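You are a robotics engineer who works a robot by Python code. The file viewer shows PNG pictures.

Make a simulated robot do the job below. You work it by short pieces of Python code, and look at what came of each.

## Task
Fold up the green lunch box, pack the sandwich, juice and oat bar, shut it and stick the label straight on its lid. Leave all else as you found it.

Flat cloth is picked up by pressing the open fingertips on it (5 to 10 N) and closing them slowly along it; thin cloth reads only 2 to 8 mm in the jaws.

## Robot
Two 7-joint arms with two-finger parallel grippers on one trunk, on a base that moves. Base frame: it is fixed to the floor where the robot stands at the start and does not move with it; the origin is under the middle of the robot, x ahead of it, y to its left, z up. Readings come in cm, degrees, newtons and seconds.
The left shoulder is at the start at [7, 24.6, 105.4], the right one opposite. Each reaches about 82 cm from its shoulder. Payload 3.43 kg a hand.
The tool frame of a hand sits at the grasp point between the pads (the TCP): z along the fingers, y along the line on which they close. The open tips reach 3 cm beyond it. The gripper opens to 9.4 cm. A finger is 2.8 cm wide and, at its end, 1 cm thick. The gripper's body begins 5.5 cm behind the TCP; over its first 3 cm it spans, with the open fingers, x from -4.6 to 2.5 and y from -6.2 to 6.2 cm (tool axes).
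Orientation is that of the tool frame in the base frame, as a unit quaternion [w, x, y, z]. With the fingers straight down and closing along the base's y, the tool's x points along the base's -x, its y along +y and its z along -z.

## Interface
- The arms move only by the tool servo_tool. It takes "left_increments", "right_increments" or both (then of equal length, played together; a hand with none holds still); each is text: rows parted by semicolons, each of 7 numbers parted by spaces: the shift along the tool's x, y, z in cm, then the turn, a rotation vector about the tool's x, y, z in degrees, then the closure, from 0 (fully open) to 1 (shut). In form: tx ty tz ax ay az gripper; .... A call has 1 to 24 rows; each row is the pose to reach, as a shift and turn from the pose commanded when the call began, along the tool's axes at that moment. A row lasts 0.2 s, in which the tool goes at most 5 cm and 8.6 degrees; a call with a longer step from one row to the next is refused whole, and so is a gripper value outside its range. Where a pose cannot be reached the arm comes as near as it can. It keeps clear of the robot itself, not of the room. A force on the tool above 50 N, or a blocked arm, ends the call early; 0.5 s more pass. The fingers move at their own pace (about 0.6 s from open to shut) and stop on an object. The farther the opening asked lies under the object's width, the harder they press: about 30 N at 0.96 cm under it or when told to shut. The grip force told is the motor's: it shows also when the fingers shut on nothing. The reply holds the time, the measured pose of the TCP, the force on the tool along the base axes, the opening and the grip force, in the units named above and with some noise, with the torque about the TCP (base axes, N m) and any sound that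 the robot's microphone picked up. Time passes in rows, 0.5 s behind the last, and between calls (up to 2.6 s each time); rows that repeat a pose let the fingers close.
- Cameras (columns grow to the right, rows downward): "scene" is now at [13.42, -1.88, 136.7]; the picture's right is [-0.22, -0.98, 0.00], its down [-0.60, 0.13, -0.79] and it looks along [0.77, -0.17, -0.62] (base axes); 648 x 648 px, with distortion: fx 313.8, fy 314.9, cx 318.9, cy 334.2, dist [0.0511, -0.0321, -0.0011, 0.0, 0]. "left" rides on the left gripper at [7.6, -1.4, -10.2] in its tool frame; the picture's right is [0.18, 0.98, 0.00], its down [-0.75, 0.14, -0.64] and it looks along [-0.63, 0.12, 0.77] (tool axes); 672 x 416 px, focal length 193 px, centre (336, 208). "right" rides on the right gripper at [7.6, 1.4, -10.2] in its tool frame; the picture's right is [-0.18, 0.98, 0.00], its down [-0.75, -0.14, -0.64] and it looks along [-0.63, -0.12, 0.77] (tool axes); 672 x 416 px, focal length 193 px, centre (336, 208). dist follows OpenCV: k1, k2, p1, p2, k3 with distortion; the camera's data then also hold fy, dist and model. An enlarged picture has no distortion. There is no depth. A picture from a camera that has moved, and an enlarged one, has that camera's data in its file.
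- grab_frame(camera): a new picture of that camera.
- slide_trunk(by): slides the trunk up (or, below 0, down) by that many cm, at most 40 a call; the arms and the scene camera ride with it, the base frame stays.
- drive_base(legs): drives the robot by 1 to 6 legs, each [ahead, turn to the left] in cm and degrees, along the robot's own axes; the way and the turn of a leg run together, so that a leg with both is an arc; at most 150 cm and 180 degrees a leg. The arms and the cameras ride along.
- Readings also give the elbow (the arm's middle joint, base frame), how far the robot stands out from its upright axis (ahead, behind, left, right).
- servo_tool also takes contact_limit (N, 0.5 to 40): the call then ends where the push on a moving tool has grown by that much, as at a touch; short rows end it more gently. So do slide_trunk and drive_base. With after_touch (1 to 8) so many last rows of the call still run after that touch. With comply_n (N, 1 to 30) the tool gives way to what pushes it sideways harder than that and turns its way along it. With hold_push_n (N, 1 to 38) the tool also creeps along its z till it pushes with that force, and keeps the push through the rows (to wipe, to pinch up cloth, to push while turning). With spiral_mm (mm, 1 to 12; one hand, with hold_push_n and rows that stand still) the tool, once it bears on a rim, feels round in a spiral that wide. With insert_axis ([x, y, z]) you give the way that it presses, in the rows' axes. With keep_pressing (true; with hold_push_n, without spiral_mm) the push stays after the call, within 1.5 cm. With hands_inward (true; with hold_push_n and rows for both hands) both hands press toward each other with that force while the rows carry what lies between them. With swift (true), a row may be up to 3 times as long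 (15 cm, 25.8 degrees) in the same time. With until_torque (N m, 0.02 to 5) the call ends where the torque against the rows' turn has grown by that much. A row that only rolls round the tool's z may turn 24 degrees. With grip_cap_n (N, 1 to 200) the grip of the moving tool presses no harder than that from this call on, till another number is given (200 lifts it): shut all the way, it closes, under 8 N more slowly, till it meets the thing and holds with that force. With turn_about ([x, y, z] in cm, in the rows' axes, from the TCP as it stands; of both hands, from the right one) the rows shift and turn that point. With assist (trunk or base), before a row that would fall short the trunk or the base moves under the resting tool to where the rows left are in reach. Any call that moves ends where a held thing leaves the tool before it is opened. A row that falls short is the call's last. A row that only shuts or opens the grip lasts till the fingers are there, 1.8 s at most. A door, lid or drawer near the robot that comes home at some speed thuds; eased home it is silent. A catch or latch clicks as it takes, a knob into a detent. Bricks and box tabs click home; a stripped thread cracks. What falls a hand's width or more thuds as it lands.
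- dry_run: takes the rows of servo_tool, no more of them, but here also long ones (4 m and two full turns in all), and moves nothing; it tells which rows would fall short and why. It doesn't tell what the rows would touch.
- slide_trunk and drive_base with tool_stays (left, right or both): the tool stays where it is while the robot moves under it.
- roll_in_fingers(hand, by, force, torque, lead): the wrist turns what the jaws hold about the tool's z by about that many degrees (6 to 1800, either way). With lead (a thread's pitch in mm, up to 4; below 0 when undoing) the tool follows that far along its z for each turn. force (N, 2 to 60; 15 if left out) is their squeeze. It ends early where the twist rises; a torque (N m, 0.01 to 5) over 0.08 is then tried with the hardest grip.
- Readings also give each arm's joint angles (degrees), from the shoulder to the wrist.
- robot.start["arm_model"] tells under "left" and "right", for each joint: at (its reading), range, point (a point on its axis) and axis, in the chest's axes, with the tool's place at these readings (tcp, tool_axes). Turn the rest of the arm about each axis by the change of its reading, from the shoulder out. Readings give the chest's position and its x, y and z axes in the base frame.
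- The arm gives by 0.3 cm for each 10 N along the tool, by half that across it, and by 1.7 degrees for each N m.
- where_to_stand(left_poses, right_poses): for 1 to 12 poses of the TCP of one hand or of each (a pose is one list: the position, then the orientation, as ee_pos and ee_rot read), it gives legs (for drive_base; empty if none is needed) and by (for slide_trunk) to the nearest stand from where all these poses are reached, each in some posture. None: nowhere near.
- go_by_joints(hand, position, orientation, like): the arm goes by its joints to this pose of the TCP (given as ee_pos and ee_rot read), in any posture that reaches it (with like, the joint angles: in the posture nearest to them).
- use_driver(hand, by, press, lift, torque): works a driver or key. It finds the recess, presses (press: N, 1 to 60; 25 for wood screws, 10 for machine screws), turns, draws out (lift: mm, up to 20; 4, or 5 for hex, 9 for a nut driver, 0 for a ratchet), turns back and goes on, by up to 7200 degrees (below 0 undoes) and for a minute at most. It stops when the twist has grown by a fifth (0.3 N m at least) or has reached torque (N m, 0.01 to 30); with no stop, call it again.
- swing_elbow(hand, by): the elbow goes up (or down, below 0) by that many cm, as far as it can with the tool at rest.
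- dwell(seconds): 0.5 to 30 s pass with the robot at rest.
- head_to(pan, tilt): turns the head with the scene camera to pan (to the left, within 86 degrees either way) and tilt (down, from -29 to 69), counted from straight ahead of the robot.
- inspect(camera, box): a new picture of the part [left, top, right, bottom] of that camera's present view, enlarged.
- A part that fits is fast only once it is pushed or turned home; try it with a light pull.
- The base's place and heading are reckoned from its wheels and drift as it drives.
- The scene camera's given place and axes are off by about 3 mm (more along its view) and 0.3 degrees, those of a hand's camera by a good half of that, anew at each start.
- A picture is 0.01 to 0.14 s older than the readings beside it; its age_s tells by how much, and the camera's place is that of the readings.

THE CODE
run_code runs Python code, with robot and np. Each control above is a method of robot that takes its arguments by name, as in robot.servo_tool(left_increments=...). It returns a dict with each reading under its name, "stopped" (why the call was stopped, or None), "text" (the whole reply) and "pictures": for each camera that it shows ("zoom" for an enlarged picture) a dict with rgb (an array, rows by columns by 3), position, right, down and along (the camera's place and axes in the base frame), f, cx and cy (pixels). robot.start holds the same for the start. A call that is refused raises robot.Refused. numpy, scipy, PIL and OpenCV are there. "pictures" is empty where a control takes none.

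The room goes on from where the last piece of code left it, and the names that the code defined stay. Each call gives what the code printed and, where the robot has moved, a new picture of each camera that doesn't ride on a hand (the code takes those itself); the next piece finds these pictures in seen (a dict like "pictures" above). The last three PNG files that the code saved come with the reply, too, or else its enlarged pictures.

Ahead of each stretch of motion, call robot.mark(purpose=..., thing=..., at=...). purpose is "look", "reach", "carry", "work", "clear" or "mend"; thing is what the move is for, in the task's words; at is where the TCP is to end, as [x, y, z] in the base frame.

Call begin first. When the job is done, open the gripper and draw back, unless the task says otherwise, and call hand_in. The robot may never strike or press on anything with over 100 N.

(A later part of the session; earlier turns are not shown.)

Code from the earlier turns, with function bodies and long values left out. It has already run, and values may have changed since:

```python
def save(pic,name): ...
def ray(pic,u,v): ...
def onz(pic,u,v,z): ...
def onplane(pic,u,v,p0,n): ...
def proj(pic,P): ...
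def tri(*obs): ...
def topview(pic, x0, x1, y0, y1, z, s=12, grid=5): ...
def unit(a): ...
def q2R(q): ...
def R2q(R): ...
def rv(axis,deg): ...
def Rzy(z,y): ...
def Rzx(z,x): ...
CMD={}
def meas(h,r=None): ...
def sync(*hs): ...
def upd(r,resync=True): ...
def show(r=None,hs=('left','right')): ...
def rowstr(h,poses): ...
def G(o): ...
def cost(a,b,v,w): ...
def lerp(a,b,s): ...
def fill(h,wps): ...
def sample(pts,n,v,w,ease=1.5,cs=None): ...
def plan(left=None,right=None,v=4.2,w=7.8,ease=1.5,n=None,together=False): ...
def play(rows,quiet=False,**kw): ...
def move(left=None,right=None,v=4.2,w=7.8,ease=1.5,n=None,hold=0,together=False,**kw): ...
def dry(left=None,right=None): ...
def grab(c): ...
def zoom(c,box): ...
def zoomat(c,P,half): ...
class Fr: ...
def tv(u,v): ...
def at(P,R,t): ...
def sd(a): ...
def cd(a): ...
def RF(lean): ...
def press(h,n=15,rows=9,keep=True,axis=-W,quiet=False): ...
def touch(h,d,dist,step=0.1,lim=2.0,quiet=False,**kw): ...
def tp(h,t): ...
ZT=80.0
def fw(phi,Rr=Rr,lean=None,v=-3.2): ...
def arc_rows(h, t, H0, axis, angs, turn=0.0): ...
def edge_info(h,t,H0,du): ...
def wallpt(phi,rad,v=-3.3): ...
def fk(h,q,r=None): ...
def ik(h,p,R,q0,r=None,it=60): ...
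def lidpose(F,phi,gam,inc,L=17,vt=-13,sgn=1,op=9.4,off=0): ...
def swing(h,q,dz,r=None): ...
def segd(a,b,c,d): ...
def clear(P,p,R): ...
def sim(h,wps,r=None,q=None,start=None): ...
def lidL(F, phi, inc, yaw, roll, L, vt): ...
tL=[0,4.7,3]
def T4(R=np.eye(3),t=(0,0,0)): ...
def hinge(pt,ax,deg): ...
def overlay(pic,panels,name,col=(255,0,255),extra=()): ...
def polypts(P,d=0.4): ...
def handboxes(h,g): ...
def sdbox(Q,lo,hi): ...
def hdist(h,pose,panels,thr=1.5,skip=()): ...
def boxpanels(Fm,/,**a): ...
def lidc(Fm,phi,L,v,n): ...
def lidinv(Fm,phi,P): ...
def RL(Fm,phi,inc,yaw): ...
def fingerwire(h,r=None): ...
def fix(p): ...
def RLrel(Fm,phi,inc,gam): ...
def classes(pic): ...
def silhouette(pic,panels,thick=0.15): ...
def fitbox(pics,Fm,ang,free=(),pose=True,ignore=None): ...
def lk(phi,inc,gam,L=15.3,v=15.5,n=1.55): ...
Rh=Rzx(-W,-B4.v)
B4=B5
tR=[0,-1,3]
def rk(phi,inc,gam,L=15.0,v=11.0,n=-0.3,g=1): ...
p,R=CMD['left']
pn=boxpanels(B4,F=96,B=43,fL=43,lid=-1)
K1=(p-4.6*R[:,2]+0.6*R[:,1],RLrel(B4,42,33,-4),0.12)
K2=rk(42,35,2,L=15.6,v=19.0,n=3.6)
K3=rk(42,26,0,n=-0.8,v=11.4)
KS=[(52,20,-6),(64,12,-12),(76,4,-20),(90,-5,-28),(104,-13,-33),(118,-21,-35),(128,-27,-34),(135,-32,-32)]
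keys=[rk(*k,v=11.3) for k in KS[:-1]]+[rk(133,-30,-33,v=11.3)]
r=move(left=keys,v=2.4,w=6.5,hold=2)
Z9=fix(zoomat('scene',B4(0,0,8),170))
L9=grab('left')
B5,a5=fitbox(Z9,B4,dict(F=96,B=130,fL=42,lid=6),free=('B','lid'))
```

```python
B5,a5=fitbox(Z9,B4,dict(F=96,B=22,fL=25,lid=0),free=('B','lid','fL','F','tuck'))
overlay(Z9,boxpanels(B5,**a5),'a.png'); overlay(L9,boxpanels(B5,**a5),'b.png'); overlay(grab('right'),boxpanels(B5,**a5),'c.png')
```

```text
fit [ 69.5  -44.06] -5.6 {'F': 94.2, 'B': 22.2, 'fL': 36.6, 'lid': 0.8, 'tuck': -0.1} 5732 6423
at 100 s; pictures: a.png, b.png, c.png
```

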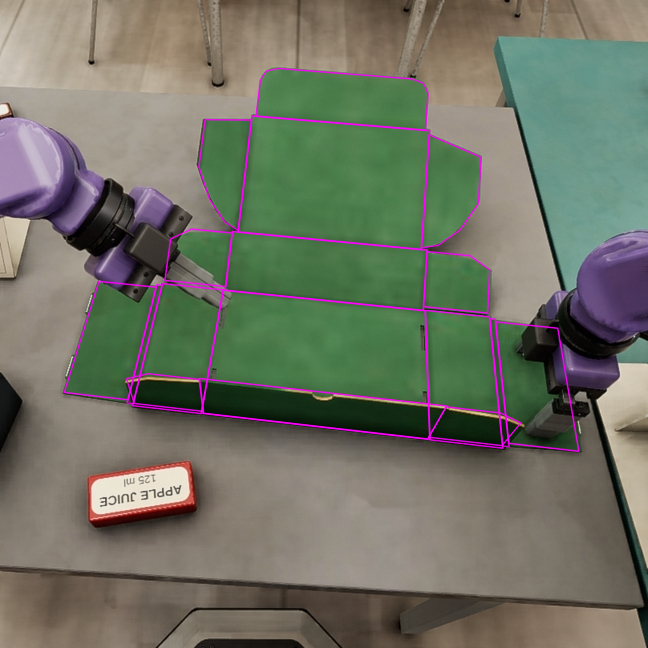

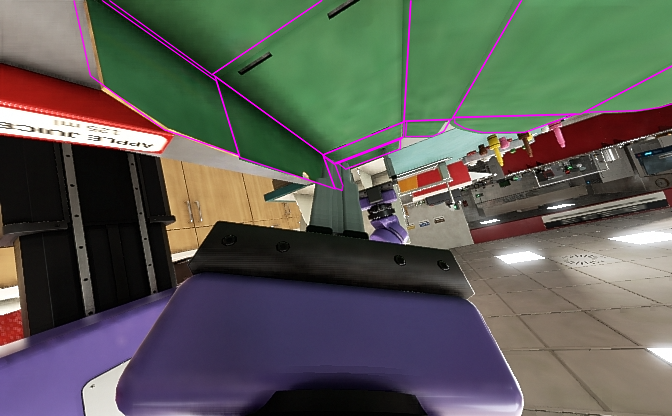

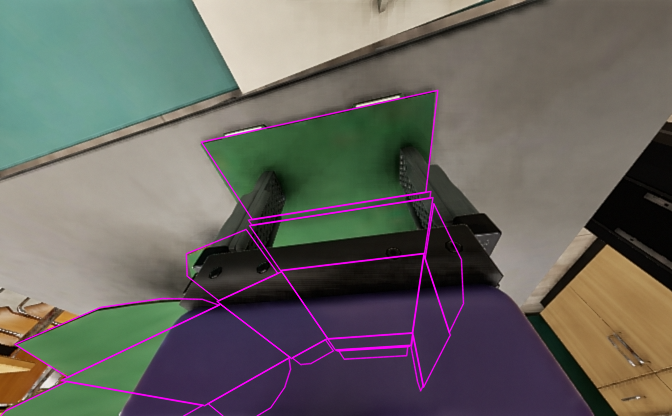

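```python
B4=B5; sync('left'); p,R=CMD['left']
K0=(at(B4(11,19.5,13),RLrel(B4,40,25,5),tR),RLrel(B4,40,25,5),1)
K1=rk(22,36,33,L=13.0,v=20.0,n=5.0)
K2=rk(22,35,35,L=13.2,v=19.0,n=1.8)
K3=rk(22,28,22,n=-1.0,v=11.2)
KS=[(32,26,12),(42,23,3),(52,20,-6),(64,12,-13),(76,4,-21),(90,-5,-28),(104,-13,-33),(118,-21,-35),(128,-27,-34),(135,-31,-33)]
keys=[rk(*k,v=11.2) for k in KS]
pn=boxpanels(B4,F=95,B=22,fL=36,lid=0)
for a,b in [((p,R,1),K0),(K0,K1),(K1,K2),(K2,K3)]:
    for s in (0.33,0.66,1): print(hdist('left',lerp(a,b,s),pn,thr=1.2))
for k,kk in zip(keys,KS): print(kk,[x for x in hdist('left',k,boxpanels(B4,F=95,B=kk[0],fL=36),thr=1.2) if x[1][0]!='f'])
q_=sim('left',[K0,K1,K2,K3]+keys[:4])
```

```text
[]
[]
[]
[]
[]
[]
[]
[]
[]
[]
[(0.39, 'k-', 'fL'), (0.8, 'f-', 'fL'), (1.03, 'body', 'table')]
[(-0.05, 'k-', 'fL'), (0.22, 'body', 'table'), (0.25, 'f-', 'fL'), (0.25, 'f-', 'lid'), (0.97, 'body', 'fL')]
(32, 26, 12) [(-0.21, 'k-', 'fL'), (1.1, 'body', 'fL')]
(42, 23, 3) [(0.05, 'k-', 'fL'), (1.1, 'body', 'fL')]
(52, 20, -6) [(0.18, 'k-', 'fL'), (0.91, 'body', 'fL')]
(64, 12, -13) [(0.5, 'k-', 'fL'), (0.78, 'body', 'fL')]
(76, 4, -21) [(0.55, 'body', 'fL'), (0.77, 'k-', 'fL')]
(90, -5, -28) [(0.58, 'body', 'fL'), (1.05, 'k-', 'fL')]
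(104, -13, -33) []
(118, -21, -35) []
(128, -27, -34) []
(135, -31, -33) []
left p [ 82.22 -22.57  93.1 ] err 0.00 q [ 68  51  91  82  -4 -49 -37] elb [ 48.87   9.1  108.56] wr [77.62 -4.88 98.28] (np.float64(11.0), 'hand', 'cardside')
left p [ 88.42 -23.28  89.93] err 0.00 q [ 76  45  79  82  -7 -17 -17] elb [ 51.43   7.04 110.02] wr [77.79 -9.28 97.14] (np.float64(10.7), 'hand', 'cardside')
left p [ 89.63 -24.45  86.95] err 0.00 q [ 68  41  86  75  -6 -17 -23] elb [ 51.94   5.11 106.84] wr [ 78.57 -10.56  93.7 ] (np.float64(10.1), 'hand', 'cardside')
left p [ 92.28 -32.14  84.89] err 0.01 q [ 65  19  91  44  -2 -43 -23] elb [ 55.77  -4.87 103.98] wr [ 84.67 -15.76  90.8 ] (np.float64(9.6), 'fore', 'cardside')
left p [ 91.4  -31.88  87.85] err 0.00 q [ 66  20  93  44  -2 -52 -31] elb [ 55.92  -4.2  104.72] wr [ 85.65 -14.53  93.03] (np.float64(9.5), 'fore', 'cardside')
left p [ 90.37 -31.69  90.04] err 0.00 q [ 67  21  95  44  -3 -61 -37] elb [ 56.1   -3.9  105.38] wr [ 86.45 -13.76  94.94] (np.float64(8.8), 'fore', 'cardside')
left p [ 88.92 -31.56  92.1 ] err 0.02 q [ 69  23  96  48  -5 -66 -43] elb [ 56.17  -2.79 106.52] wr [ 86.71 -13.49  97.56] (np.float64(8.8), 'fore', 'cardside')
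left p [ 86.79 -31.43  93.98] err 0.00 q [ 70  25  97  51  -6 -74 -51] elb [ 56.11  -2.09 107.07] wr [ 86.86 -13.24  99.46] (np.float64(9.0), 'fore', 'cardside')
at 100 s; pictures: none, as the robot has not moved
```

```python
K2b=rk(22,31,28,L=14.4,v=15.0,n=0.4)
K3=rk(23.5,28,22,n=-0.9,v=11.2)
print(hdist('left',K2b,pn,thr=1.2),hdist('left',K3,pn,thr=1.2))
robot.mark(purpose='mend',thing='green lunch box: lid',at=list(K3[0]))
r=move(left=[K0,K1,K2,K2b,K3],v=3.2,w=7.5)
robot.mark(purpose='work',thing='green lunch box: crease the back wall',at=list(keys[-1][0]))
r=move(left=keys[:3],v=2.4,w=6.5,hold=1)
Z9=fix(zoomat('scene',B4(5,0,8),170)); L9=grab('left')
B5,a5=fitbox(Z9,B4,dict(F=95,B=50,fL=38,lid=0),free=('B','lid'))
overlay(Z9,boxpanels(B5,**a5),'a.png'); overlay(L9,boxpanels(B5,**a5),'b.png')
print(lidinv(B5,a5['B'],tp('left',tR)))
```

```text
[(0.69, 'k-', 'fL'), (1.1, 'f-', 'fL')] [(-0.31, 'k-', 'fL'), (-0.12, 'f-', 'fL'), (-0.12, 'f-', 'lid'), (0.55, 'body', 'table'), (0.88, 'f+', 'fL'), (0.88, 'f+', 'lid'), (1.08, 'k+', 'fL')]
t 105.2 stopped: None ["left joints allow a turn about the tool's z of: [170.0, -220.0]"]
  left p [ 92.2  -32.06  85.14] F [-0.1 -0.4  0.3] M [-0.02  0.02 -0.02] open 0.0 gf 22.9 elb [ 55.98  -4.47 104.39] q [ 64  20  90  46   0 -42 -26]
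t 107.4 stopped: None ["left joints allow a turn about the tool's z of: [140.0, -230.0]"]
  left p [ 88.99 -31.57  92.03] F [0.7 1.6 1.2] M [ 0.   -0.01  0.03] open 0.0 gf 23.3 elb [ 56.37  -3.16 106.32] q [ 69  23  96  47  -6 -67 -43]
fit [ 69.76 -44.01] -6.3 {'F': 95.0, 'B': 51.3, 'fL': 38.0, 'lid': 2.1} 5712 7209
[14.74 11.33  0.1 ]
at 107 s; pictures: scene, a.png, b.png
```

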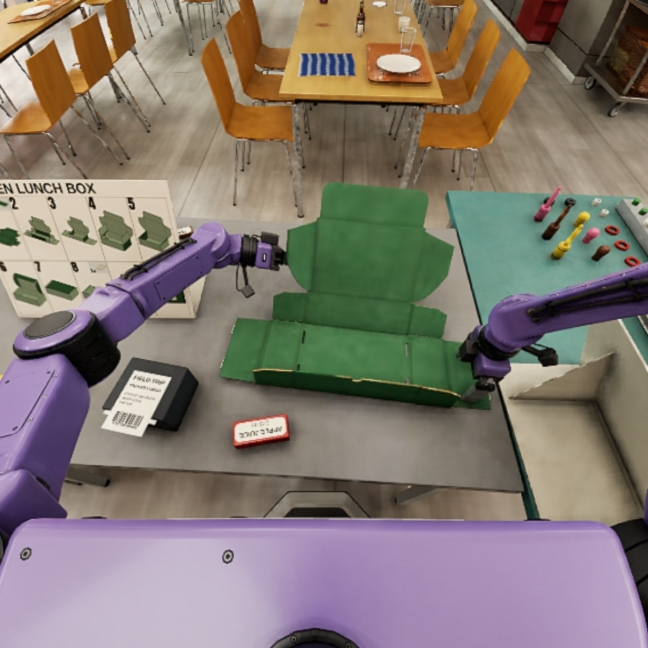

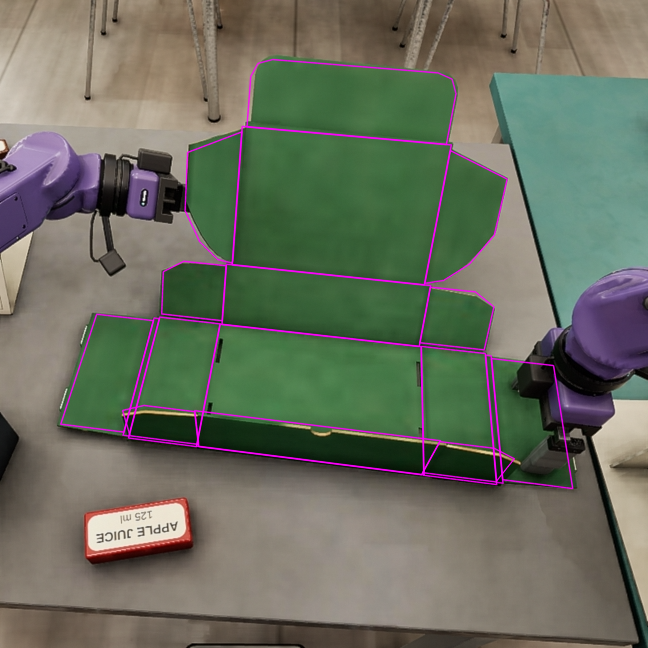

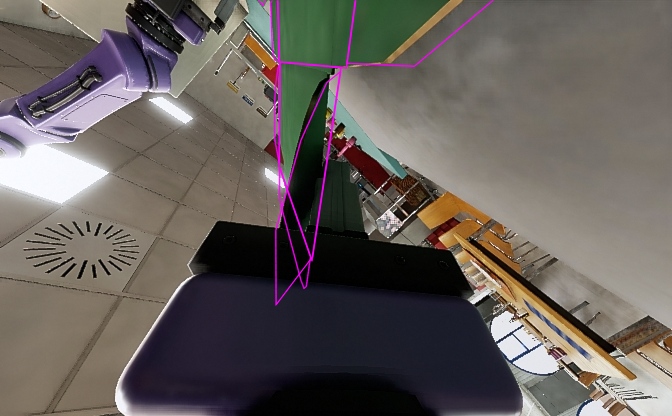

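```python
r=move(left=keys[3:],v=2.4,w=6.5,hold=2); show(r,('right',))
Z9=fix(zoomat('scene',B4(0,0,8),170)); L9=grab('left'); R9=grab('right')
B5,a5=fitbox(Z9,B4,dict(F=95,B=132,fL=38,lid=6),free=('B','lid'))
overlay(Z9,boxpanels(B5,**a5),'a.png'); overlay(L9,boxpanels(B5,**a5),'b.png'); overlay(R9,boxpanels(B5,**a5),'c.png')
print(lidinv(B5,a5['B'],tp('left',tR)))
```

```text
t 110.9 stopped: None ["left joints allow a turn about the tool's z of: [110.0, -320.0]"]
  left p [ 69.9  -31.12  93.43] F [ 1.5 -0.2  1. ] M [ 0.01 -0.03  0.04] open 0.0 gf 22.7 elb [ 51.02   7.93 110.89] q [ 75  48  92 105 -47 -62 -75]
t 110.9 stopped: None ["left joints allow a turn about the tool's z of: [110.0, -320.0]"]
  right p [ 66.09 -68.4   83.32] F [-5.  -3.2 25.2] M [-0.14 -0.69  0.06] open 9.27 gf 0.0 elb [ 51.83 -76.23 131.26] q [134  32   2 116 -52 -31 -40]
fit [ 69.34 -43.99] -5.33 {'F': 95.0, 'B': 138.5, 'fL': 38.0, 'lid': 3.5} 4683 5053
[14.68 11.15 -1.42]
at 111 s; pictures: scene, a.png, b.png, c.png
```

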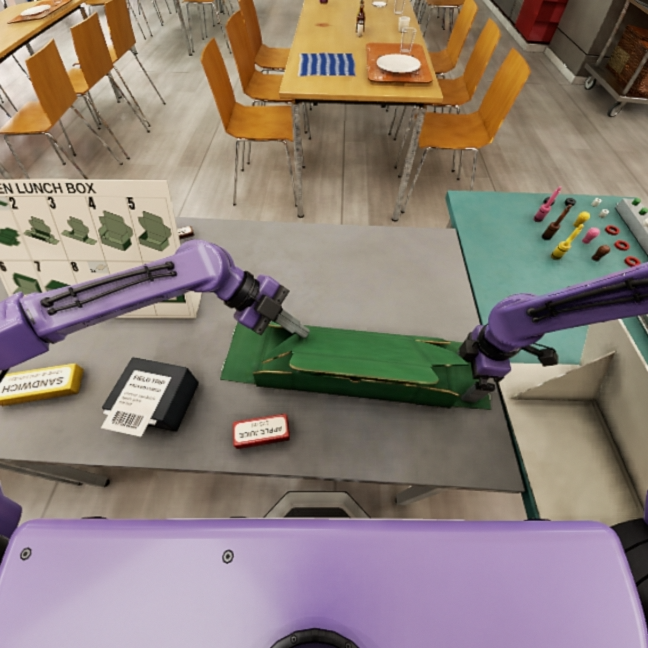

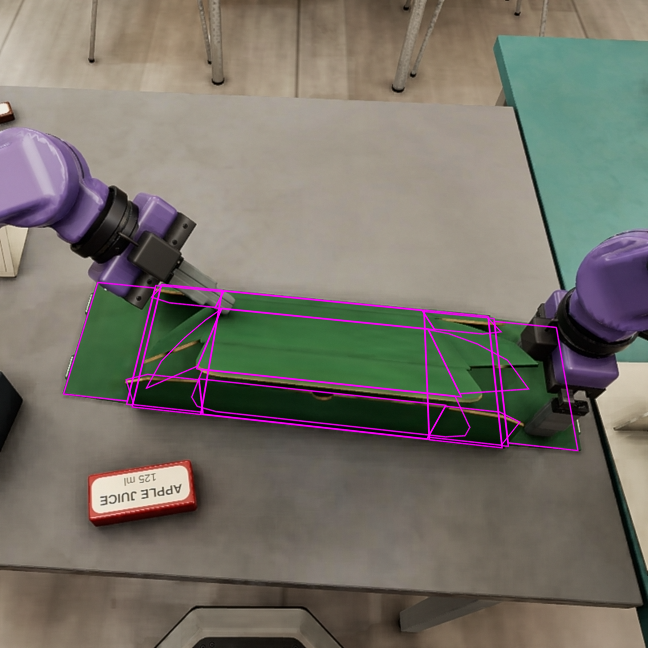

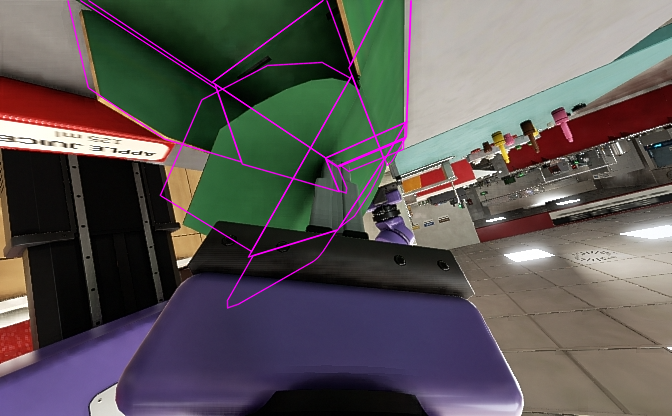

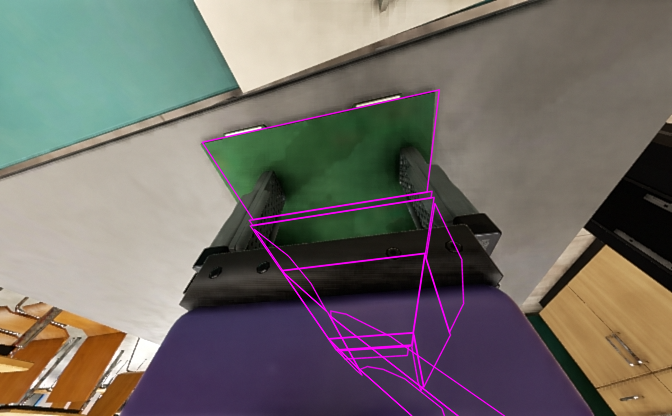

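```python
for Bq,lq in [(128,6),(131,4),(134,2),(131,0)]:
    pn=boxpanels(B4,B=Bq,lid=lq,fL=38); print(Bq,lq,'tuck',proj(Z9,pn['tuck'][[3,4]]).ravel(),'ear',proj(L9,pn['eBL'][[1,2]]).ravel(),'flapR',proj(Z9,pn['fR'][4]))
overlay(Z9,boxpanels(B4,F=95,B=131,lid=4,fL=38),'a.png'); overlay(L9,boxpanels(B4,F=95,B=131,lid=4,fL=38),'b.png')
```

```text
128 6 tuck [455.06 377.7  219.78 352.19] ear [372.76  67.81 352.27 -31.47] flapR [535.26 353.99]
131 4 tuck [453.46 388.12 218.92 362.43] ear [366.95  66.93 342.8  -31.31] flapR [534.09 360.81]
134 2 tuck [451.77 398.35 218.11 372.51] ear [361.38  65.75 333.84 -31.73] flapR [532.82 367.54]
131 0 tuck [456.76 367.4  220.59 342.05] ear [366.95  66.93 342.8  -31.31] flapR [535.88 351.1 ]
at 111 s; pictures: a.png, b.png
```

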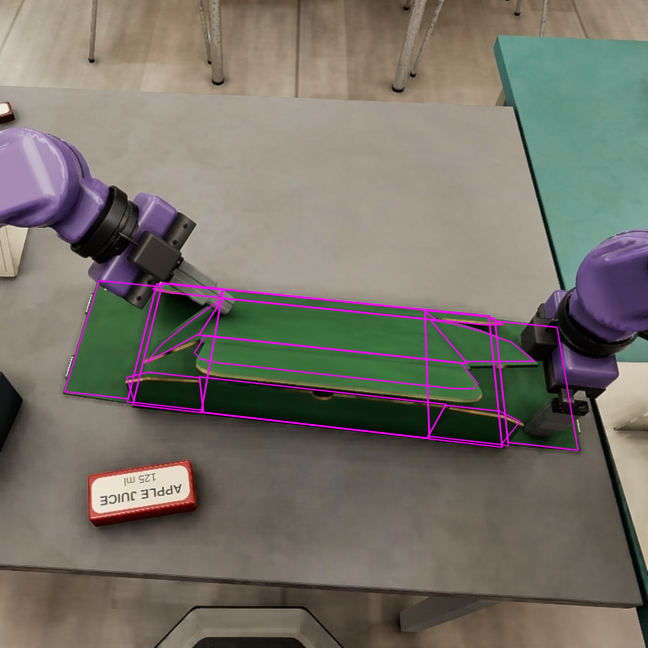

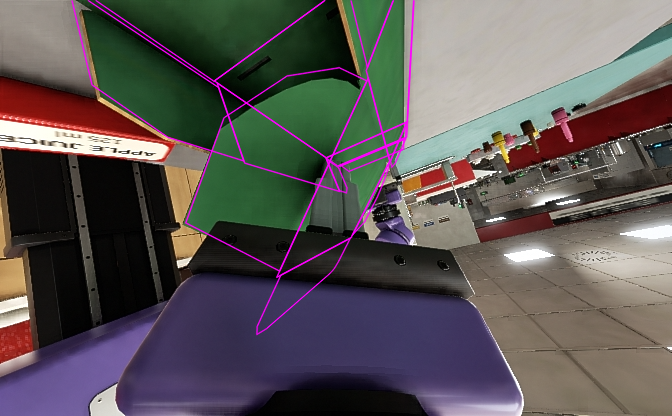

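```python
back=[rk(*k,v=11.2) for k in [(128,-27,-34),(118,-21,-35),(104,-13,-33),(90,-5,-28),(78,3,-22)]]
robot.mark(purpose='clear',thing='green lunch box: lid',at=list(back[-1][0]))
r=move(left=back,v=2.8,w=7,hold=2)
Z9=fix(zoomat('scene',B4(3,0,10),170)); L9=grab('left')
B5,a5=fitbox(Z9,B4,dict(F=95,B=86,fL=36,lid=0),free=('B','lid','fL'))
overlay(Z9,boxpanels(B5,**a5),'a.png'); overlay(L9,boxpanels(B5,**a5),'b.png')
print(lidinv(B5,a5['B'],tp('left',tR)))
```

```text
t 113.4 stopped: None ["left joints allow a turn about the tool's z of: [130.0, -250.0]"]
  left p [ 83.95 -31.46  95.54] F [ 0.2 -0.4  0. ] M [ 0.02  0.05 -0.01] open 0.0 gf 22.7 elb [ 56.3  -0.3 108.8] q [ 73  28  96  58  -9 -78 -57]
fit [ 69.45 -44.17] -5.36 {'F': 95.0, 'B': 85.8, 'fL': 33.5, 'lid': 0.1} 4323 4471
[14.68 11.2  -2.59]
at 113 s; pictures: scene, a.png, b.png
```

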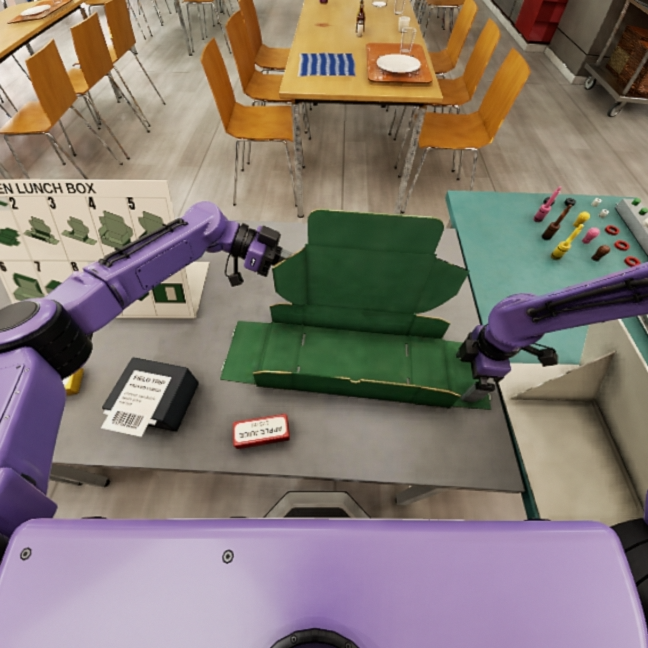

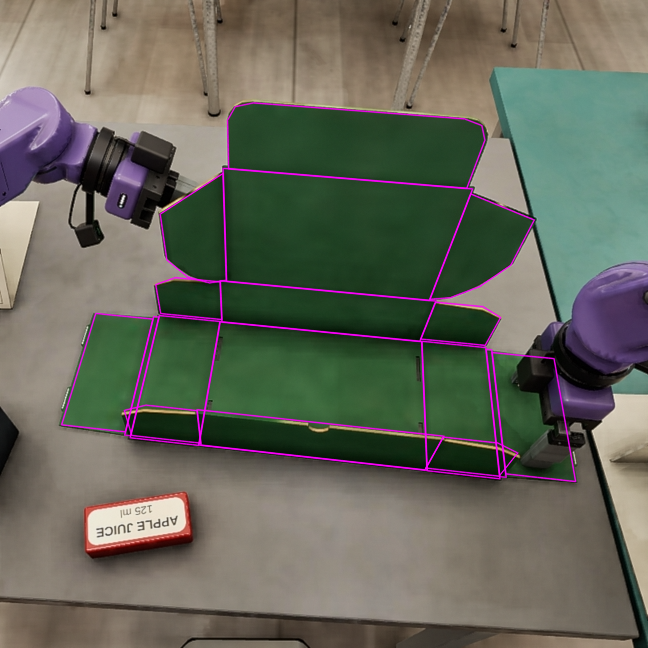

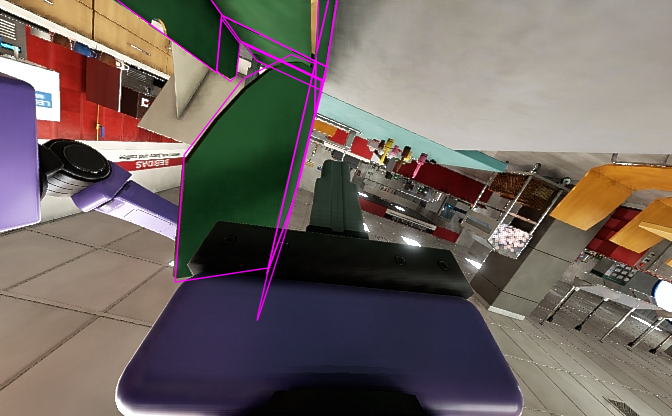

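```python
B4=B5; sync('left'); p,R=CMD['left']
def flapk(Fm,s,phi,dl,gam,d,L,op,off=0.0):
    rad=Fm.d(cd(phi),0,sd(phi)); n=Fm.d(-sd(phi),0,cd(phi)); ed=cd(dl)*s*Fm.v+sd(dl)*n; nf=-sd(dl)*s*Fm.v+cd(dl)*n
    R_=Rzy(-cd(gam)*ed-sd(gam)*rad,-s*nf); return (at(lidc(Fm,phi,L,11.85*s,0)+ed*d+nf*off,R_,[0,0,3]),R_,G(op))
pn=boxpanels(B4,F=95,B=86,fL=34)
A1=flapk(B4,1,86,8,35,6.0,17.5,0,off=-3.2)
A2=flapk(B4,1,86,30,42,8.6,21.5,3,off=-1.2)
A3=flapk(B4,1,86,34,45,7.6,21.3,4.5)
A4=flapk(B4,1,86,34,45,2.6,16.3,3.5)
for a,b in [((p,R,1),A1),(A1,A2),(A2,A3),(A3,A4)]:
    print([hdist('left',lerp(a,b,s),pn,thr=1.0) for s in (0.25,0.5,0.75,1)])
TW=[(88,20),(92,0),(97,-20),(101,-38),(103,-52)]
tw=[flapk(B4,1,a,b,45,2.6,16.3,1.1) for a,b in TW]
for k,(a,b) in zip(tw,TW): print(hdist('left',k,boxpanels(B4,F=95,B=a,fL=b),thr=1.2))
q_=sim('left',[A1,A2,A3,A4]+tw)
```

```text
[[], [], [], []]
[[], [], [(0.54, 'f-', 'fL')], []]
[[], [], [], []]
[[], [], [], []]
[(0.55, 'f+', 'fL'), (0.55, 'f-', 'fL'), (0.55, 'k+', 'fL'), (0.55, 'k-', 'fL')]
[(0.55, 'f+', 'fL'), (0.55, 'f-', 'fL'), (0.55, 'k+', 'fL'), (0.55, 'k-', 'fL')]
[(0.55, 'f+', 'fL'), (0.55, 'f-', 'fL'), (0.55, 'k+', 'fL'), (0.55, 'k-', 'fL')]
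[(0.55, 'f+', 'fL'), (0.55, 'f-', 'fL'), (0.55, 'k+', 'fL'), (0.55, 'k-', 'fL')]
[(0.55, 'f+', 'fL'), (0.55, 'f-', 'fL'), (0.55, 'k+', 'fL'), (0.55, 'k-', 'fL')]
left p [ 83.16 -24.7   99.18] err 0.00 q [ 83  42  90  75 -21 -73 -50] elb [ 53.28   5.65 113.48] wr [ 83.21  -9.22 110.21] (np.float64(10.4), 'cam', 'cardside')
left p [ 77.24 -22.98 103.91] err 0.01 q [101  59  78 107 -48 -53 -14] elb [ 46.92  11.74 118.9 ] wr [ 72.26 -10.22 117.08] (np.float64(12.8), 'cam', 'cardside')
left p [ 76.   -24.79 103.89] err 0.02 q [105  57  75 111 -56 -51  -1] elb [ 47.42  11.18 120.25] wr [ 70.51 -13.07 117.81] (np.float64(23.9), 'cam', 'cardside')
left p [ 78.05 -29.15  98.71] err 0.00 q [100  47  73 105 -64 -43   0] elb [ 51.41   7.83 119.06] wr [ 72.56 -17.44 112.64] (np.float64(22.1), 'cam', 'cardside')
left p [ 78.47 -28.66  98.62] err 0.00 q [ 93  47  80  98 -48 -52 -24] elb [ 51.81   7.6  116.74] wr [ 75.55 -15.7  112.2 ] (np.float64(18.7), 'cam', 'cardside')
left p [ 78.82 -28.41  98.56] err 0.00 q [ 87  42  87  87 -33 -69 -47] elb [ 53.35   5.72 114.93] wr [ 79.62 -14.99 111.99] (np.float64(15.2), 'cam', 'cardside')
left p [ 78.8  -28.69  98.63] err 0.00 q [ 86  35  90  76 -26 -87 -60] elb [ 55.36   2.71 114.49] wr [ 82.9  -16.4  112.52] (np.float64(14.3), 'cam', 'cardside')
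left p [ 78.71 -29.4   98.79] err 0.00 q [  87   27   90   66  -21 -103  -69] elb [ 57.2   -0.97 114.89] wr [ 85.24 -19.39 113.55] (np.float64(14.5), 'cam', 'cardside')
left p [ 78.78 -30.23  98.94] err 0.00 q [  88   19   89   58  -17 -115  -74] elb [ 58.47  -4.72 115.47] wr [ 86.82 -22.68 114.41] (np.float64(16.8), 'cam', 'cardside')
at 113 s; pictures: none, as the robot has not moved
```

```python
A2=flapk(B4,1,86,30,42,9.2,22,3,off=-1.2)
robot.mark(purpose='mend',thing='green lunch box: bend the lid flap back flat',at=list(tw[-1][0]))
r=move(left=[A1,A2,A3,A4],v=3.2,w=8,quiet=True)
save(grab('left'),'a.png')
r=move(left=[flapk(B4,1,86,30,45,2.6,16.3,1.1)]+tw,v=2.5,w=7.5,hold=2); show(r,('right',))
Z9=fix(zoomat('scene',B4(3,0,10),170)); L9=grab('left')
B5,a5=fitbox(Z9,B4,dict(F=95,B=102,fL=-48,lid=0),free=('B','lid','fL'))
overlay(Z9,boxpanels(B5,**a5),'b.png'); overlay(L9,boxpanels(B5,**a5),'c.png')
```

```text
t 120.0 stopped: None ["left joints allow a turn about the tool's z of: [130.0, -280.0]"]
  left p [ 78.58 -29.95  99.08] F [0.9 2.  0.8] M [-0.03  0.02  0.07] open 1.15 gf 1.8 elb [ 58.53  -4.15 115.43] q [  88   20   89   60  -18 -114  -74]
t 120.0 stopped: None ["left joints allow a turn about the tool's z of: [130.0, -280.0]"]
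  right p [ 66.1  -68.39  83.32] F [-5.3 -4.  27.1] M [-0.16 -0.63  0.07] open 9.28 gf 0.1 elb [ 52.09 -76.14 131.46] q [134  31   2 116 -52 -31 -40]
fit [ 69.52 -44.21] -5.52 {'F': 95.0, 'B': 101.3, 'fL': -51.7, 'lid': 0.5} 4900 5848
at 120 s; pictures: scene, a.png, b.png, c.png
```

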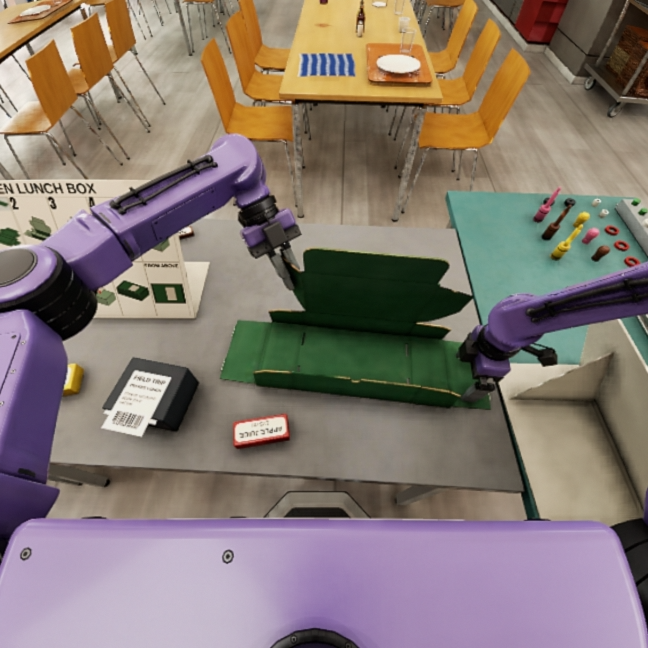

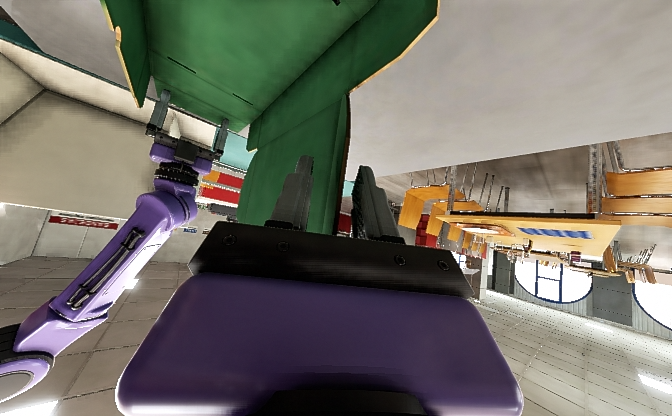

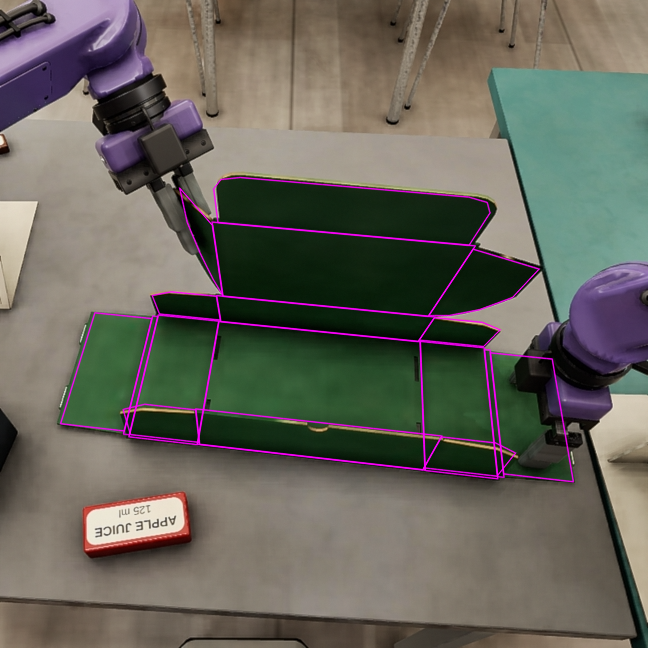

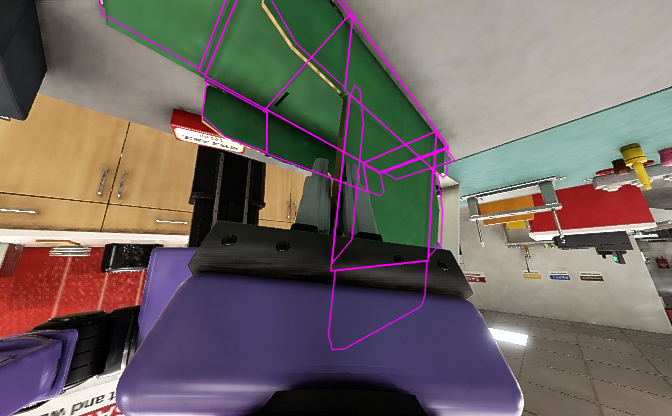

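```python
B4=Fr(69.5,-44.15,-5.5,ZT)
def Rside(Fm,s,lean,pitch=0):
    # default roll (camera toward the robot), leaning outward on side s
    return Rzx(rv(Fm.v,pitch)@Fm.d(0,-s*sd(lean),-cd(lean)),-Fm.u)
def eark(Fm,s,f,al,rc=5.7,w=3.0,gap=0.3,lean=45,du=0):
    e=Fm.d(-f*sd(al),s*cd(al)); m=Fm.d(f*cd(al),s*sd(al)); sup=1.4*abs(cd(al))+cd(lean)*abs(sd(al))
    R_=Rside(Fm,s,lean); return (at(Fm(8.5*f+du,12.6*s,w)+rc*e+(sup+gap)*m,R_,[0,0,3]),R_,1)
def sh(k,d): return (k[0]+d,k[1],k[2])
Lw=[flapk(B4,1,99,-34,45,2.6,16.3,1.6),flapk(B4,1,92,-14,45,2.8,16.5,4),flapk(B4,1,88,-5,45,4.5,18,5),flapk(B4,1,87,-3,45,8.8,21,4)]
E0=eark(B4,1,1,0,rc=6.4,gap=1.2,du=0.2)
Lw+=[sh(E0,B4.d(-0.5,3.8,9)),sh(E0,B4.d(0,1.2,1.5)),E0]
pn=boxpanels(B4,F=95,B=86,fL=-5)
for a,b in zip(Lw[2:],Lw[3:]): print([hdist('left',lerp(a,b,s),pn,thr=1.0) for s in (0.25,0.5,0.75,1)])
for al in (15,30,45,60,90,115,130): print(al,hdist('left',eark(B4,1,1,al),boxpanels(B4,F=95,B=92,fL=-5,eBL=al),thr=1.5))
for al in (0,15,30,45,60,90,115,130): print(al,hdist('left',eark(B4,1,-1,al),boxpanels(B4,F=95,B=88,fL=-5,eBL=85,eFL=al),thr=1.5))
q_=sim('left',Lw+[eark(B4,1,1,al) for al in (45,90,130)]+[eark(B4,1,-1,al) for al in (0,90,130)])
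Rh2=Rzx(B4.d(0,sd(10),-cd(10)),-B4.v); tHR=[1.4,0,3]
Rw=[(B4(-0.2,-24.5,4.6),Rh,0),(at(B4(-0.8,-9,1.5),Rh2,tHR),Rh2,G(6)),(at(B4(-0.8,-7,0.8),Rh2,tHR),Rh2,G(6))]
for k in Rw: print(hdist('right',k,pn,thr=1.2))
q_=sim('right',Rw)
```

```text
[[], [], [], []]
[[], [], [], []]
[[], [], [(0.9, 'f-', 'eBL'), (0.91, 'f+', 'eBL')], [(0.97, 'f-', 'eBL')]]
[[(0.97, 'f-', 'eBL')], [(0.98, 'f-', 'eBL')], [(0.98, 'f-', 'eBL')], [(0.88, 'k-', 'eBL'), (0.98, 'f-', 'eBL')]]
15 [(0.43, 'f-', 'eBL'), (0.58, 'f+', 'eBL'), (0.95, 'k-', 'eBL'), (1.3, 'k+', 'eBL')]
30 [(0.4, 'f-', 'eBL'), (0.74, 'f+', 'eBL'), (1.44, 'k-', 'eBL')]
45 [(0.37, 'f-', 'eBL'), (0.9, 'f+', 'eBL'), (1.48, 'body', 'fL')]
60 [(0.35, 'f-', 'eBL'), (0.97, 'f+', 'eBL')]
90 [(0.27, 'f-', 'eBL'), (0.96, 'lump', 'fL'), (1.01, 'f+', 'eBL')]
115 [(0.27, 'f-', 'eBL'), (0.91, 'f+', 'eBL'), (0.91, 'lump', 'fL'), (1.26, 'wrist', 'fL')]
130 [(0.27, 'f-', 'eBL'), (0.47, 'lump', 'fL'), (0.8, 'f+', 'eBL'), (0.81, 'wrist', 'fL')]
0 [(0.48, 'f+', 'eFL'), (0.55, 'f-', 'eFL'), (0.68, 'k-', 'eFL'), (0.7, 'k+', 'eFL')]
15 [(0.6, 'f-', 'eFL'), (0.73, 'f+', 'eFL'), (1.28, 'k-', 'eFL')]
30 [(0.57, 'f-', 'eFL'), (0.9, 'f+', 'eFL')]
45 [(0.54, 'f-', 'eFL'), (1.0, 'f+', 'eFL')]
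60 [(0.46, 'f-', 'eFL'), (1.05, 'f+', 'eFL')]
90 [(0.26, 'f-', 'eFL'), (1.01, 'f+', 'eFL')]
115 [(0.19, 'f-', 'eFL'), (0.85, 'f+', 'eFL')]
130 [(0.15, 'f-', 'eFL'), (0.68, 'f+', 'eFL'), (1.44, 'k-', 'eFL')]
left p [ 79.2  -29.25  98.76] err 0.00 q [  87   27   90   66  -20 -101  -67] elb [ 57.19  -0.81 114.75] wr [ 85.57 -18.68 113.2 ] (np.float64(15.2), 'cam', 'cardside')
left p [ 80.09 -28.47  98.8 ] err 0.00 q [ 86  34  89  72 -23 -87 -56] elb [ 55.77   2.09 114.63] wr [ 84.12 -15.76 112.34] (np.float64(13.5), 'cam', 'cardside')
left p [ 81.   -26.73 100.24] err 0.00 q [ 88  37  88  73 -22 -85 -48] elb [ 55.02   3.42 115.48] wr [ 83.93 -13.56 113.62] (np.float64(12.6), 'cam', 'cardside')
left p [ 81.91 -22.48 103.21] err 0.00 q [ 91  40  88  71 -18 -92 -46] elb [ 54.12   4.79 116.72] wr [ 84.61  -9.26 116.59] (np.float64(10.8), 'cam', 'cardside')
left p [ 82.64 -20.38  94.12] err 0.01 q [ 94  40  68  70 -12 -74  23] elb [ 53.97   4.98 116.89] wr [ 83.92  -6.99 107.56] (np.float64(10.8), 'hand', 'cardside')
left p [ 82.89 -23.01  86.62] err 0.00 q [ 85  33  68  64 -13 -68  16] elb [ 55.57   2.19 113.07] wr [ 84.17  -9.64 100.06] (np.float64(8.3), 'fore', 'cardside')
left p [ 82.77 -24.21  85.12] err 0.00 q [ 83  32  68  62 -14 -66  15] elb [ 55.92   1.33 112.25] wr [ 84.06 -10.83  98.56] (np.float64(8.5), 'fore', 'cardside')
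left p [ 77.13 -24.77  85.12] err 0.00 q [ 87  41  64  82 -21 -55  17] elb [ 53.62   5.31 113.85] wr [ 78.41 -11.4   98.56] (np.float64(10.6), 'fore', 'cardside')
left p [ 73.79 -28.76  85.12] err 0.00 q [ 89  40  62  91 -26 -46  20] elb [ 53.86   5.08 114.62] wr [ 75.08 -15.39  98.56] (np.float64(15.1), 'fore', 'cardside')
left p [ 73.69 -32.1   85.12] err 0.00 q [ 89  35  61  90 -27 -43  23] elb [ 55.18   3.1  114.65] wr [ 74.97 -18.73  98.56] (np.float64(18.5), 'fore', 'cardside')
left p [ 61.3  -22.85  85.12] err 0.00 q [ 99  62  48 119 -41 -37  22] elb [ 45.29  12.95 116.59] wr [62.59 -9.47 98.56] (np.float64(20.1), 'fore', 'cardside')
left p [ 68.22 -28.23  85.12] err 0.00 q [ 94  46  56 105 -33 -38  22] elb [ 51.75   7.71 115.96] wr [ 69.5  -14.85  98.56] (np.float64(21.4), 'fore', 'cardside')
left p [ 67.69 -31.53  85.12] err 0.00 q [ 94  41  55 105 -35 -33  25] elb [ 53.4    5.76 116.25] wr [ 68.97 -18.15  98.56] (np.float64(22.4), 'fore', 'cardside')
[]
[]
[(0.67, 'f+', 'base'), (0.67, 'f-', 'base'), (0.8, 'f+', 'table'), (0.8, 'f-', 'table')]
right p [ 66.95 -68.52  84.6 ] err 0.00 q [136  32   2 116 -49 -34 -41] elb [ 50.89 -76.22 132.06] wr [ 66.96 -68.51 103.6 ] (np.float64(8.6), 'cam', 'nbgus')
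right p [ 67.92 -52.18  84.7 ] err 0.00 q [128  20  20 115 -44 -27 -31] elb [ 55.09 -69.82 131.06] wr [ 67.61 -55.45 103.41] (np.float64(10.4), 'cam', 'nbgus')
right p [ 68.11 -50.19  84.  ] err 0.00 q [126  17  22 113 -44 -26 -29] elb [ 55.97 -68.01 130.56] wr [ 67.8  -53.46 102.71] (np.float64(21.0), 'upper', 'nbtop')
at 120 s; pictures: none, as the robot has not moved
```

```python
robot.mark(purpose='clear',thing='green lunch box: lid flap',at=list(Lw[3][0]))
r=move(left=Lw[:3],v=2.5,w=7.5,quiet=True)
Z9=fix(zoomat('scene',B4(3,0,10),170)); B5,a5=fitbox(Z9,B4,dict(F=95,B=86,fL=-5,lid=0),free=('B','fL'))
sync('right')
robot.mark(purpose='reach',thing='green lunch box: back left ear',at=list(E0[0]))
Rw[0]=(B4(-0.3,-24.8,5.0),Rh,0)
r=move(left=Lw[3:5],right=Rw,v=3.6,w=8,quiet=True)
r=press('right',18,rows=6)
Z9=fix(zoomat('scene',B4(3,0,10),170)); B5,a5=fitbox(Z9,B4,a5,free=('B','fL','F'))
overlay(Z9,boxpanels(B5,**a5),'a.png'); overlay(grab('left'),boxpanels(B5,**a5),'b.png'); overlay(grab('right'),boxpanels(B5,**a5),'c.png')
```

```text
fit [ 69.44 -44.16] -5.38 {'F': 95.0, 'B': 86.2, 'fL': -19.6, 'lid': 0.0} 4890 5839
t 128.3 stopped: None ["right joints allow a turn about the tool's z of: [240.0, -170.0]"]
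  right p [ 68.28 -50.33  83.48] F [-2.5 -6.5 16.6] M [-0.41 -0.51 -0.18] open 5.99 gf 0.1 elb [ 56.2  -67.39 130.11] q [126  15  21 112 -41 -26 -30]
fit [ 69.87 -42.57] -5.28 {'F': 96.1, 'B': 85.0, 'fL': -16.8, 'lid': 0.0} 3834 13737
at 128 s; pictures: scene, a.png, b.png, c.png
```

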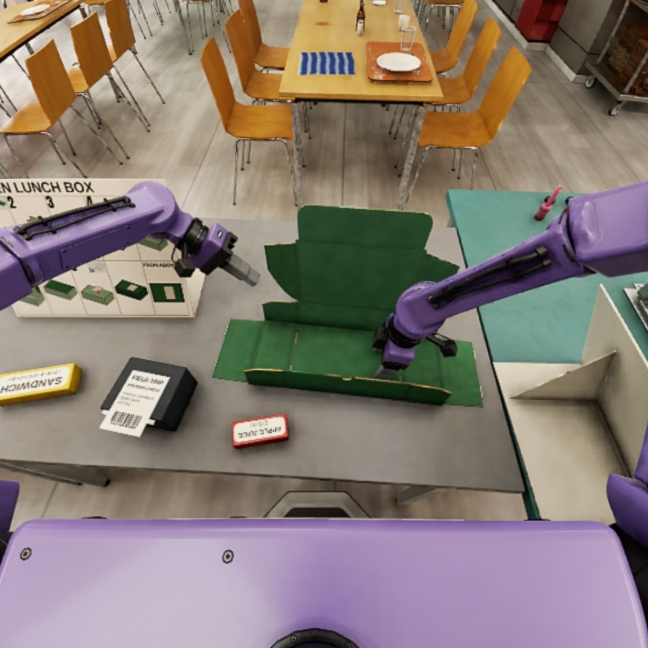

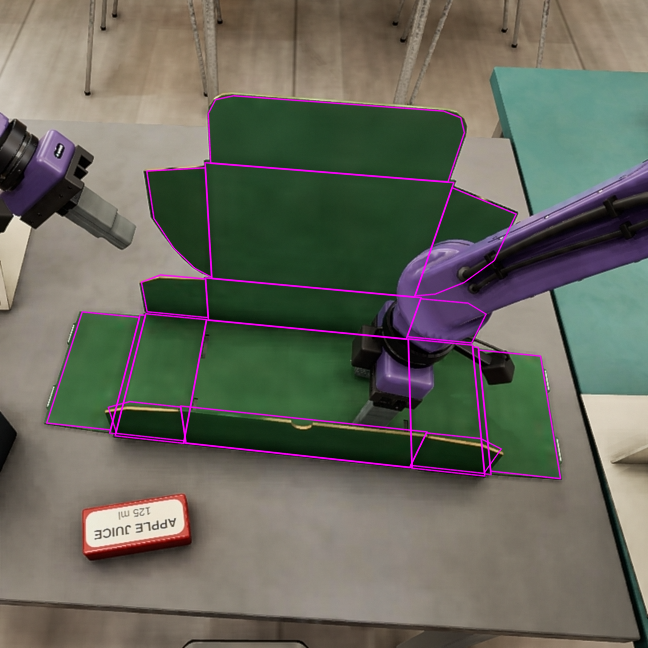

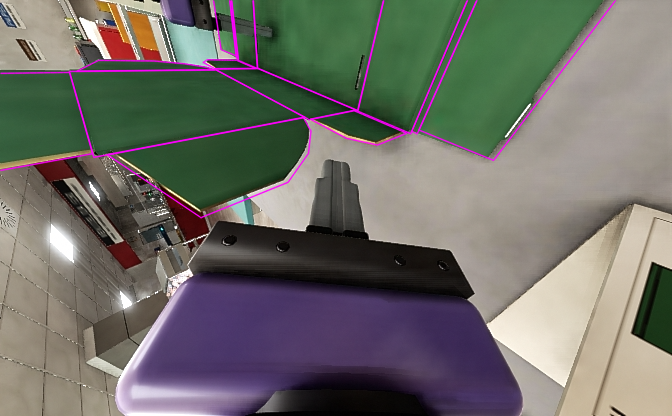

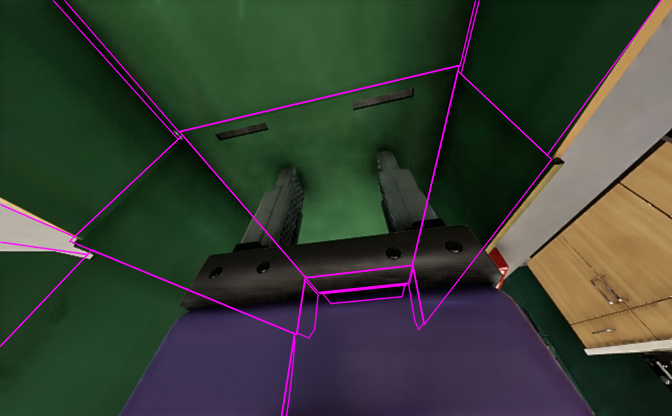

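```python
B4=B5; sync('left')
def eark(Fm,s,f,al,rc=5.7,w=3.0,gap=0.3,lean=42,du=0,pitch=0):
    e=Fm.d(-f*sd(al),s*cd(al)); m=Fm.d(f*cd(al),s*sd(al)); sup=1.4*abs(cd(al))+cd(lean)*abs(sd(al))
    R_=Rside(Fm,s,lean,pitch); return (at(Fm(8.5*f+du,12.6*s,w)+rc*e+(sup+gap)*m,R_,[0,0,3]),R_,1)
kw=dict(pitch=-10,du=0.15)
E0=eark(B4,1,1,0,rc=6.4,gap=1.5,**kw)
Lw=[sh(E0,B4.d(0.3,2.0,3.0)),E0]
arc=[eark(B4,1,1,al,rc=rc,**kw) for al,rc in [(5,6.2),(20,5.9),(40,5.7),(60,5.7),(80,5.7),(100,5.7),(115,5.7),(125,5.7)]]
pn=boxpanels(B4,F=95,B=85,fL=-17); k0=(*CMD['left'],1)
for a,b in zip([k0]+Lw,Lw): print([hdist('left',lerp(a,b,s),pn,thr=1.0) for s in (0.25,0.5,0.75,1)])
for al,k in zip((5,20,40,60,80,100,115,125),arc): print(al,[x for x in hdist('left',k,boxpanels(B4,F=95,B=92,fL=-17,eBL=al),thr=1.2) if x[1][0]!='f'])
q_=sim('left',Lw+arc[:3])
```

```text
[[], [], [], []]
[[], [], [(0.84, 'f-', 'eBL'), (0.99, 'k-', 'eBL')], [(0.54, 'k-', 'eBL'), (0.69, 'f-', 'eBL'), (0.9, 'f+', 'eBL'), (0.93, 'k+', 'eBL')]]
5 [(0.29, 'k-', 'eBL'), (0.69, 'k+', 'eBL')]
20 [(0.75, 'k-', 'eBL')]
40 []
60 []
80 []
100 []
115 []
125 []
left p [ 83.41 -20.72  88.2 ] err 0.00 q [ 90  41  66  74 -21 -58  17] elb [ 53.84   5.12 114.71] wr [ 82.13  -7.83 102.1 ] (np.float64(9.7), 'hand', 'cardside')
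left p [ 82.92 -22.69  85.2 ] err 0.00 q [ 86  38  66  73 -22 -54  15] elb [ 54.52   4.   113.29] wr [81.65 -9.8  99.1 ] (np.float64(9.8), 'hand', 'cardside')
left p [ 81.24 -22.6   85.2 ] err 0.00 q [ 88  41  65  78 -24 -51  16] elb [ 53.7    5.21 113.77] wr [79.96 -9.71 99.1 ] (np.float64(11.1), 'hand', 'cardside')
left p [ 79.75 -22.61  85.2 ] err 0.00 q [ 89  43  64  83 -26 -48  17] elb [ 53.     6.14 114.16] wr [78.48 -9.72 99.1 ] (np.float64(12.2), 'hand', 'cardside')
left p [ 77.72 -23.05  85.2 ] err 0.00 q [ 90  46  62  89 -29 -45  18] elb [ 52.22   7.09 114.69] wr [ 76.45 -10.16  99.1 ] (np.float64(13.9), 'hand', 'cardside')
at 128 s; pictures: none, as the robot has not moved
```

```python
r=move(left=Lw,v=2.8,quiet=True)
robot.mark(purpose='work',thing='green lunch box: fold in the back left ear',at=list(arc[-1][0]))
r=move(left=arc,v=1.6,hold=2)
La=grab('left'); overlay(La,boxpanels(B4,F=95,B=88,fL=-17,eBL=125),'a.png')
back=[eark(B4,1,1,al,**kw) for al in (110,90)]+[sh(eark(B4,1,1,80,**kw),B4.d(-1.0,2.0,0.5))]
r=move(left=back,v=2.2,hold=1)
Z9=fix(zoomat('scene',B4(0,12,5),80)); L9=grab('left')
overlay(Z9,boxpanels(B4,F=95,B=86,fL=-17,eBL=85),'b.png'); overlay(L9,boxpanels(B4,F=95,B=86,fL=-17,eBL=85),'c.png')
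```

```text
t 132.9 stopped: None ["left joints allow a turn about the tool's z of: [220.0, -220.0]"]
  left p [ 73.71 -30.13  85.38] F [0.6 1.4 1. ] M [ 0.05 -0.01  0.03] open 0.0 gf 22.7 elb [ 54.05   5.13 116.07] q [ 93  40  57  98 -39 -31  27]
t 134.4 stopped: None ["left joints allow a turn about the tool's z of: [210.0, -220.0]"]
  left p [ 73.61 -24.05  85.7 ] F [ 0.  -0.1 -0.6] M [-0.01 -0.01 -0.01] open 0.0 gf 23.4 elb [ 50.92   8.97 115.79] q [ 91  50  60  99 -37 -38  22]
at 134 s; pictures: scene, a.png, b.png, c.png
```

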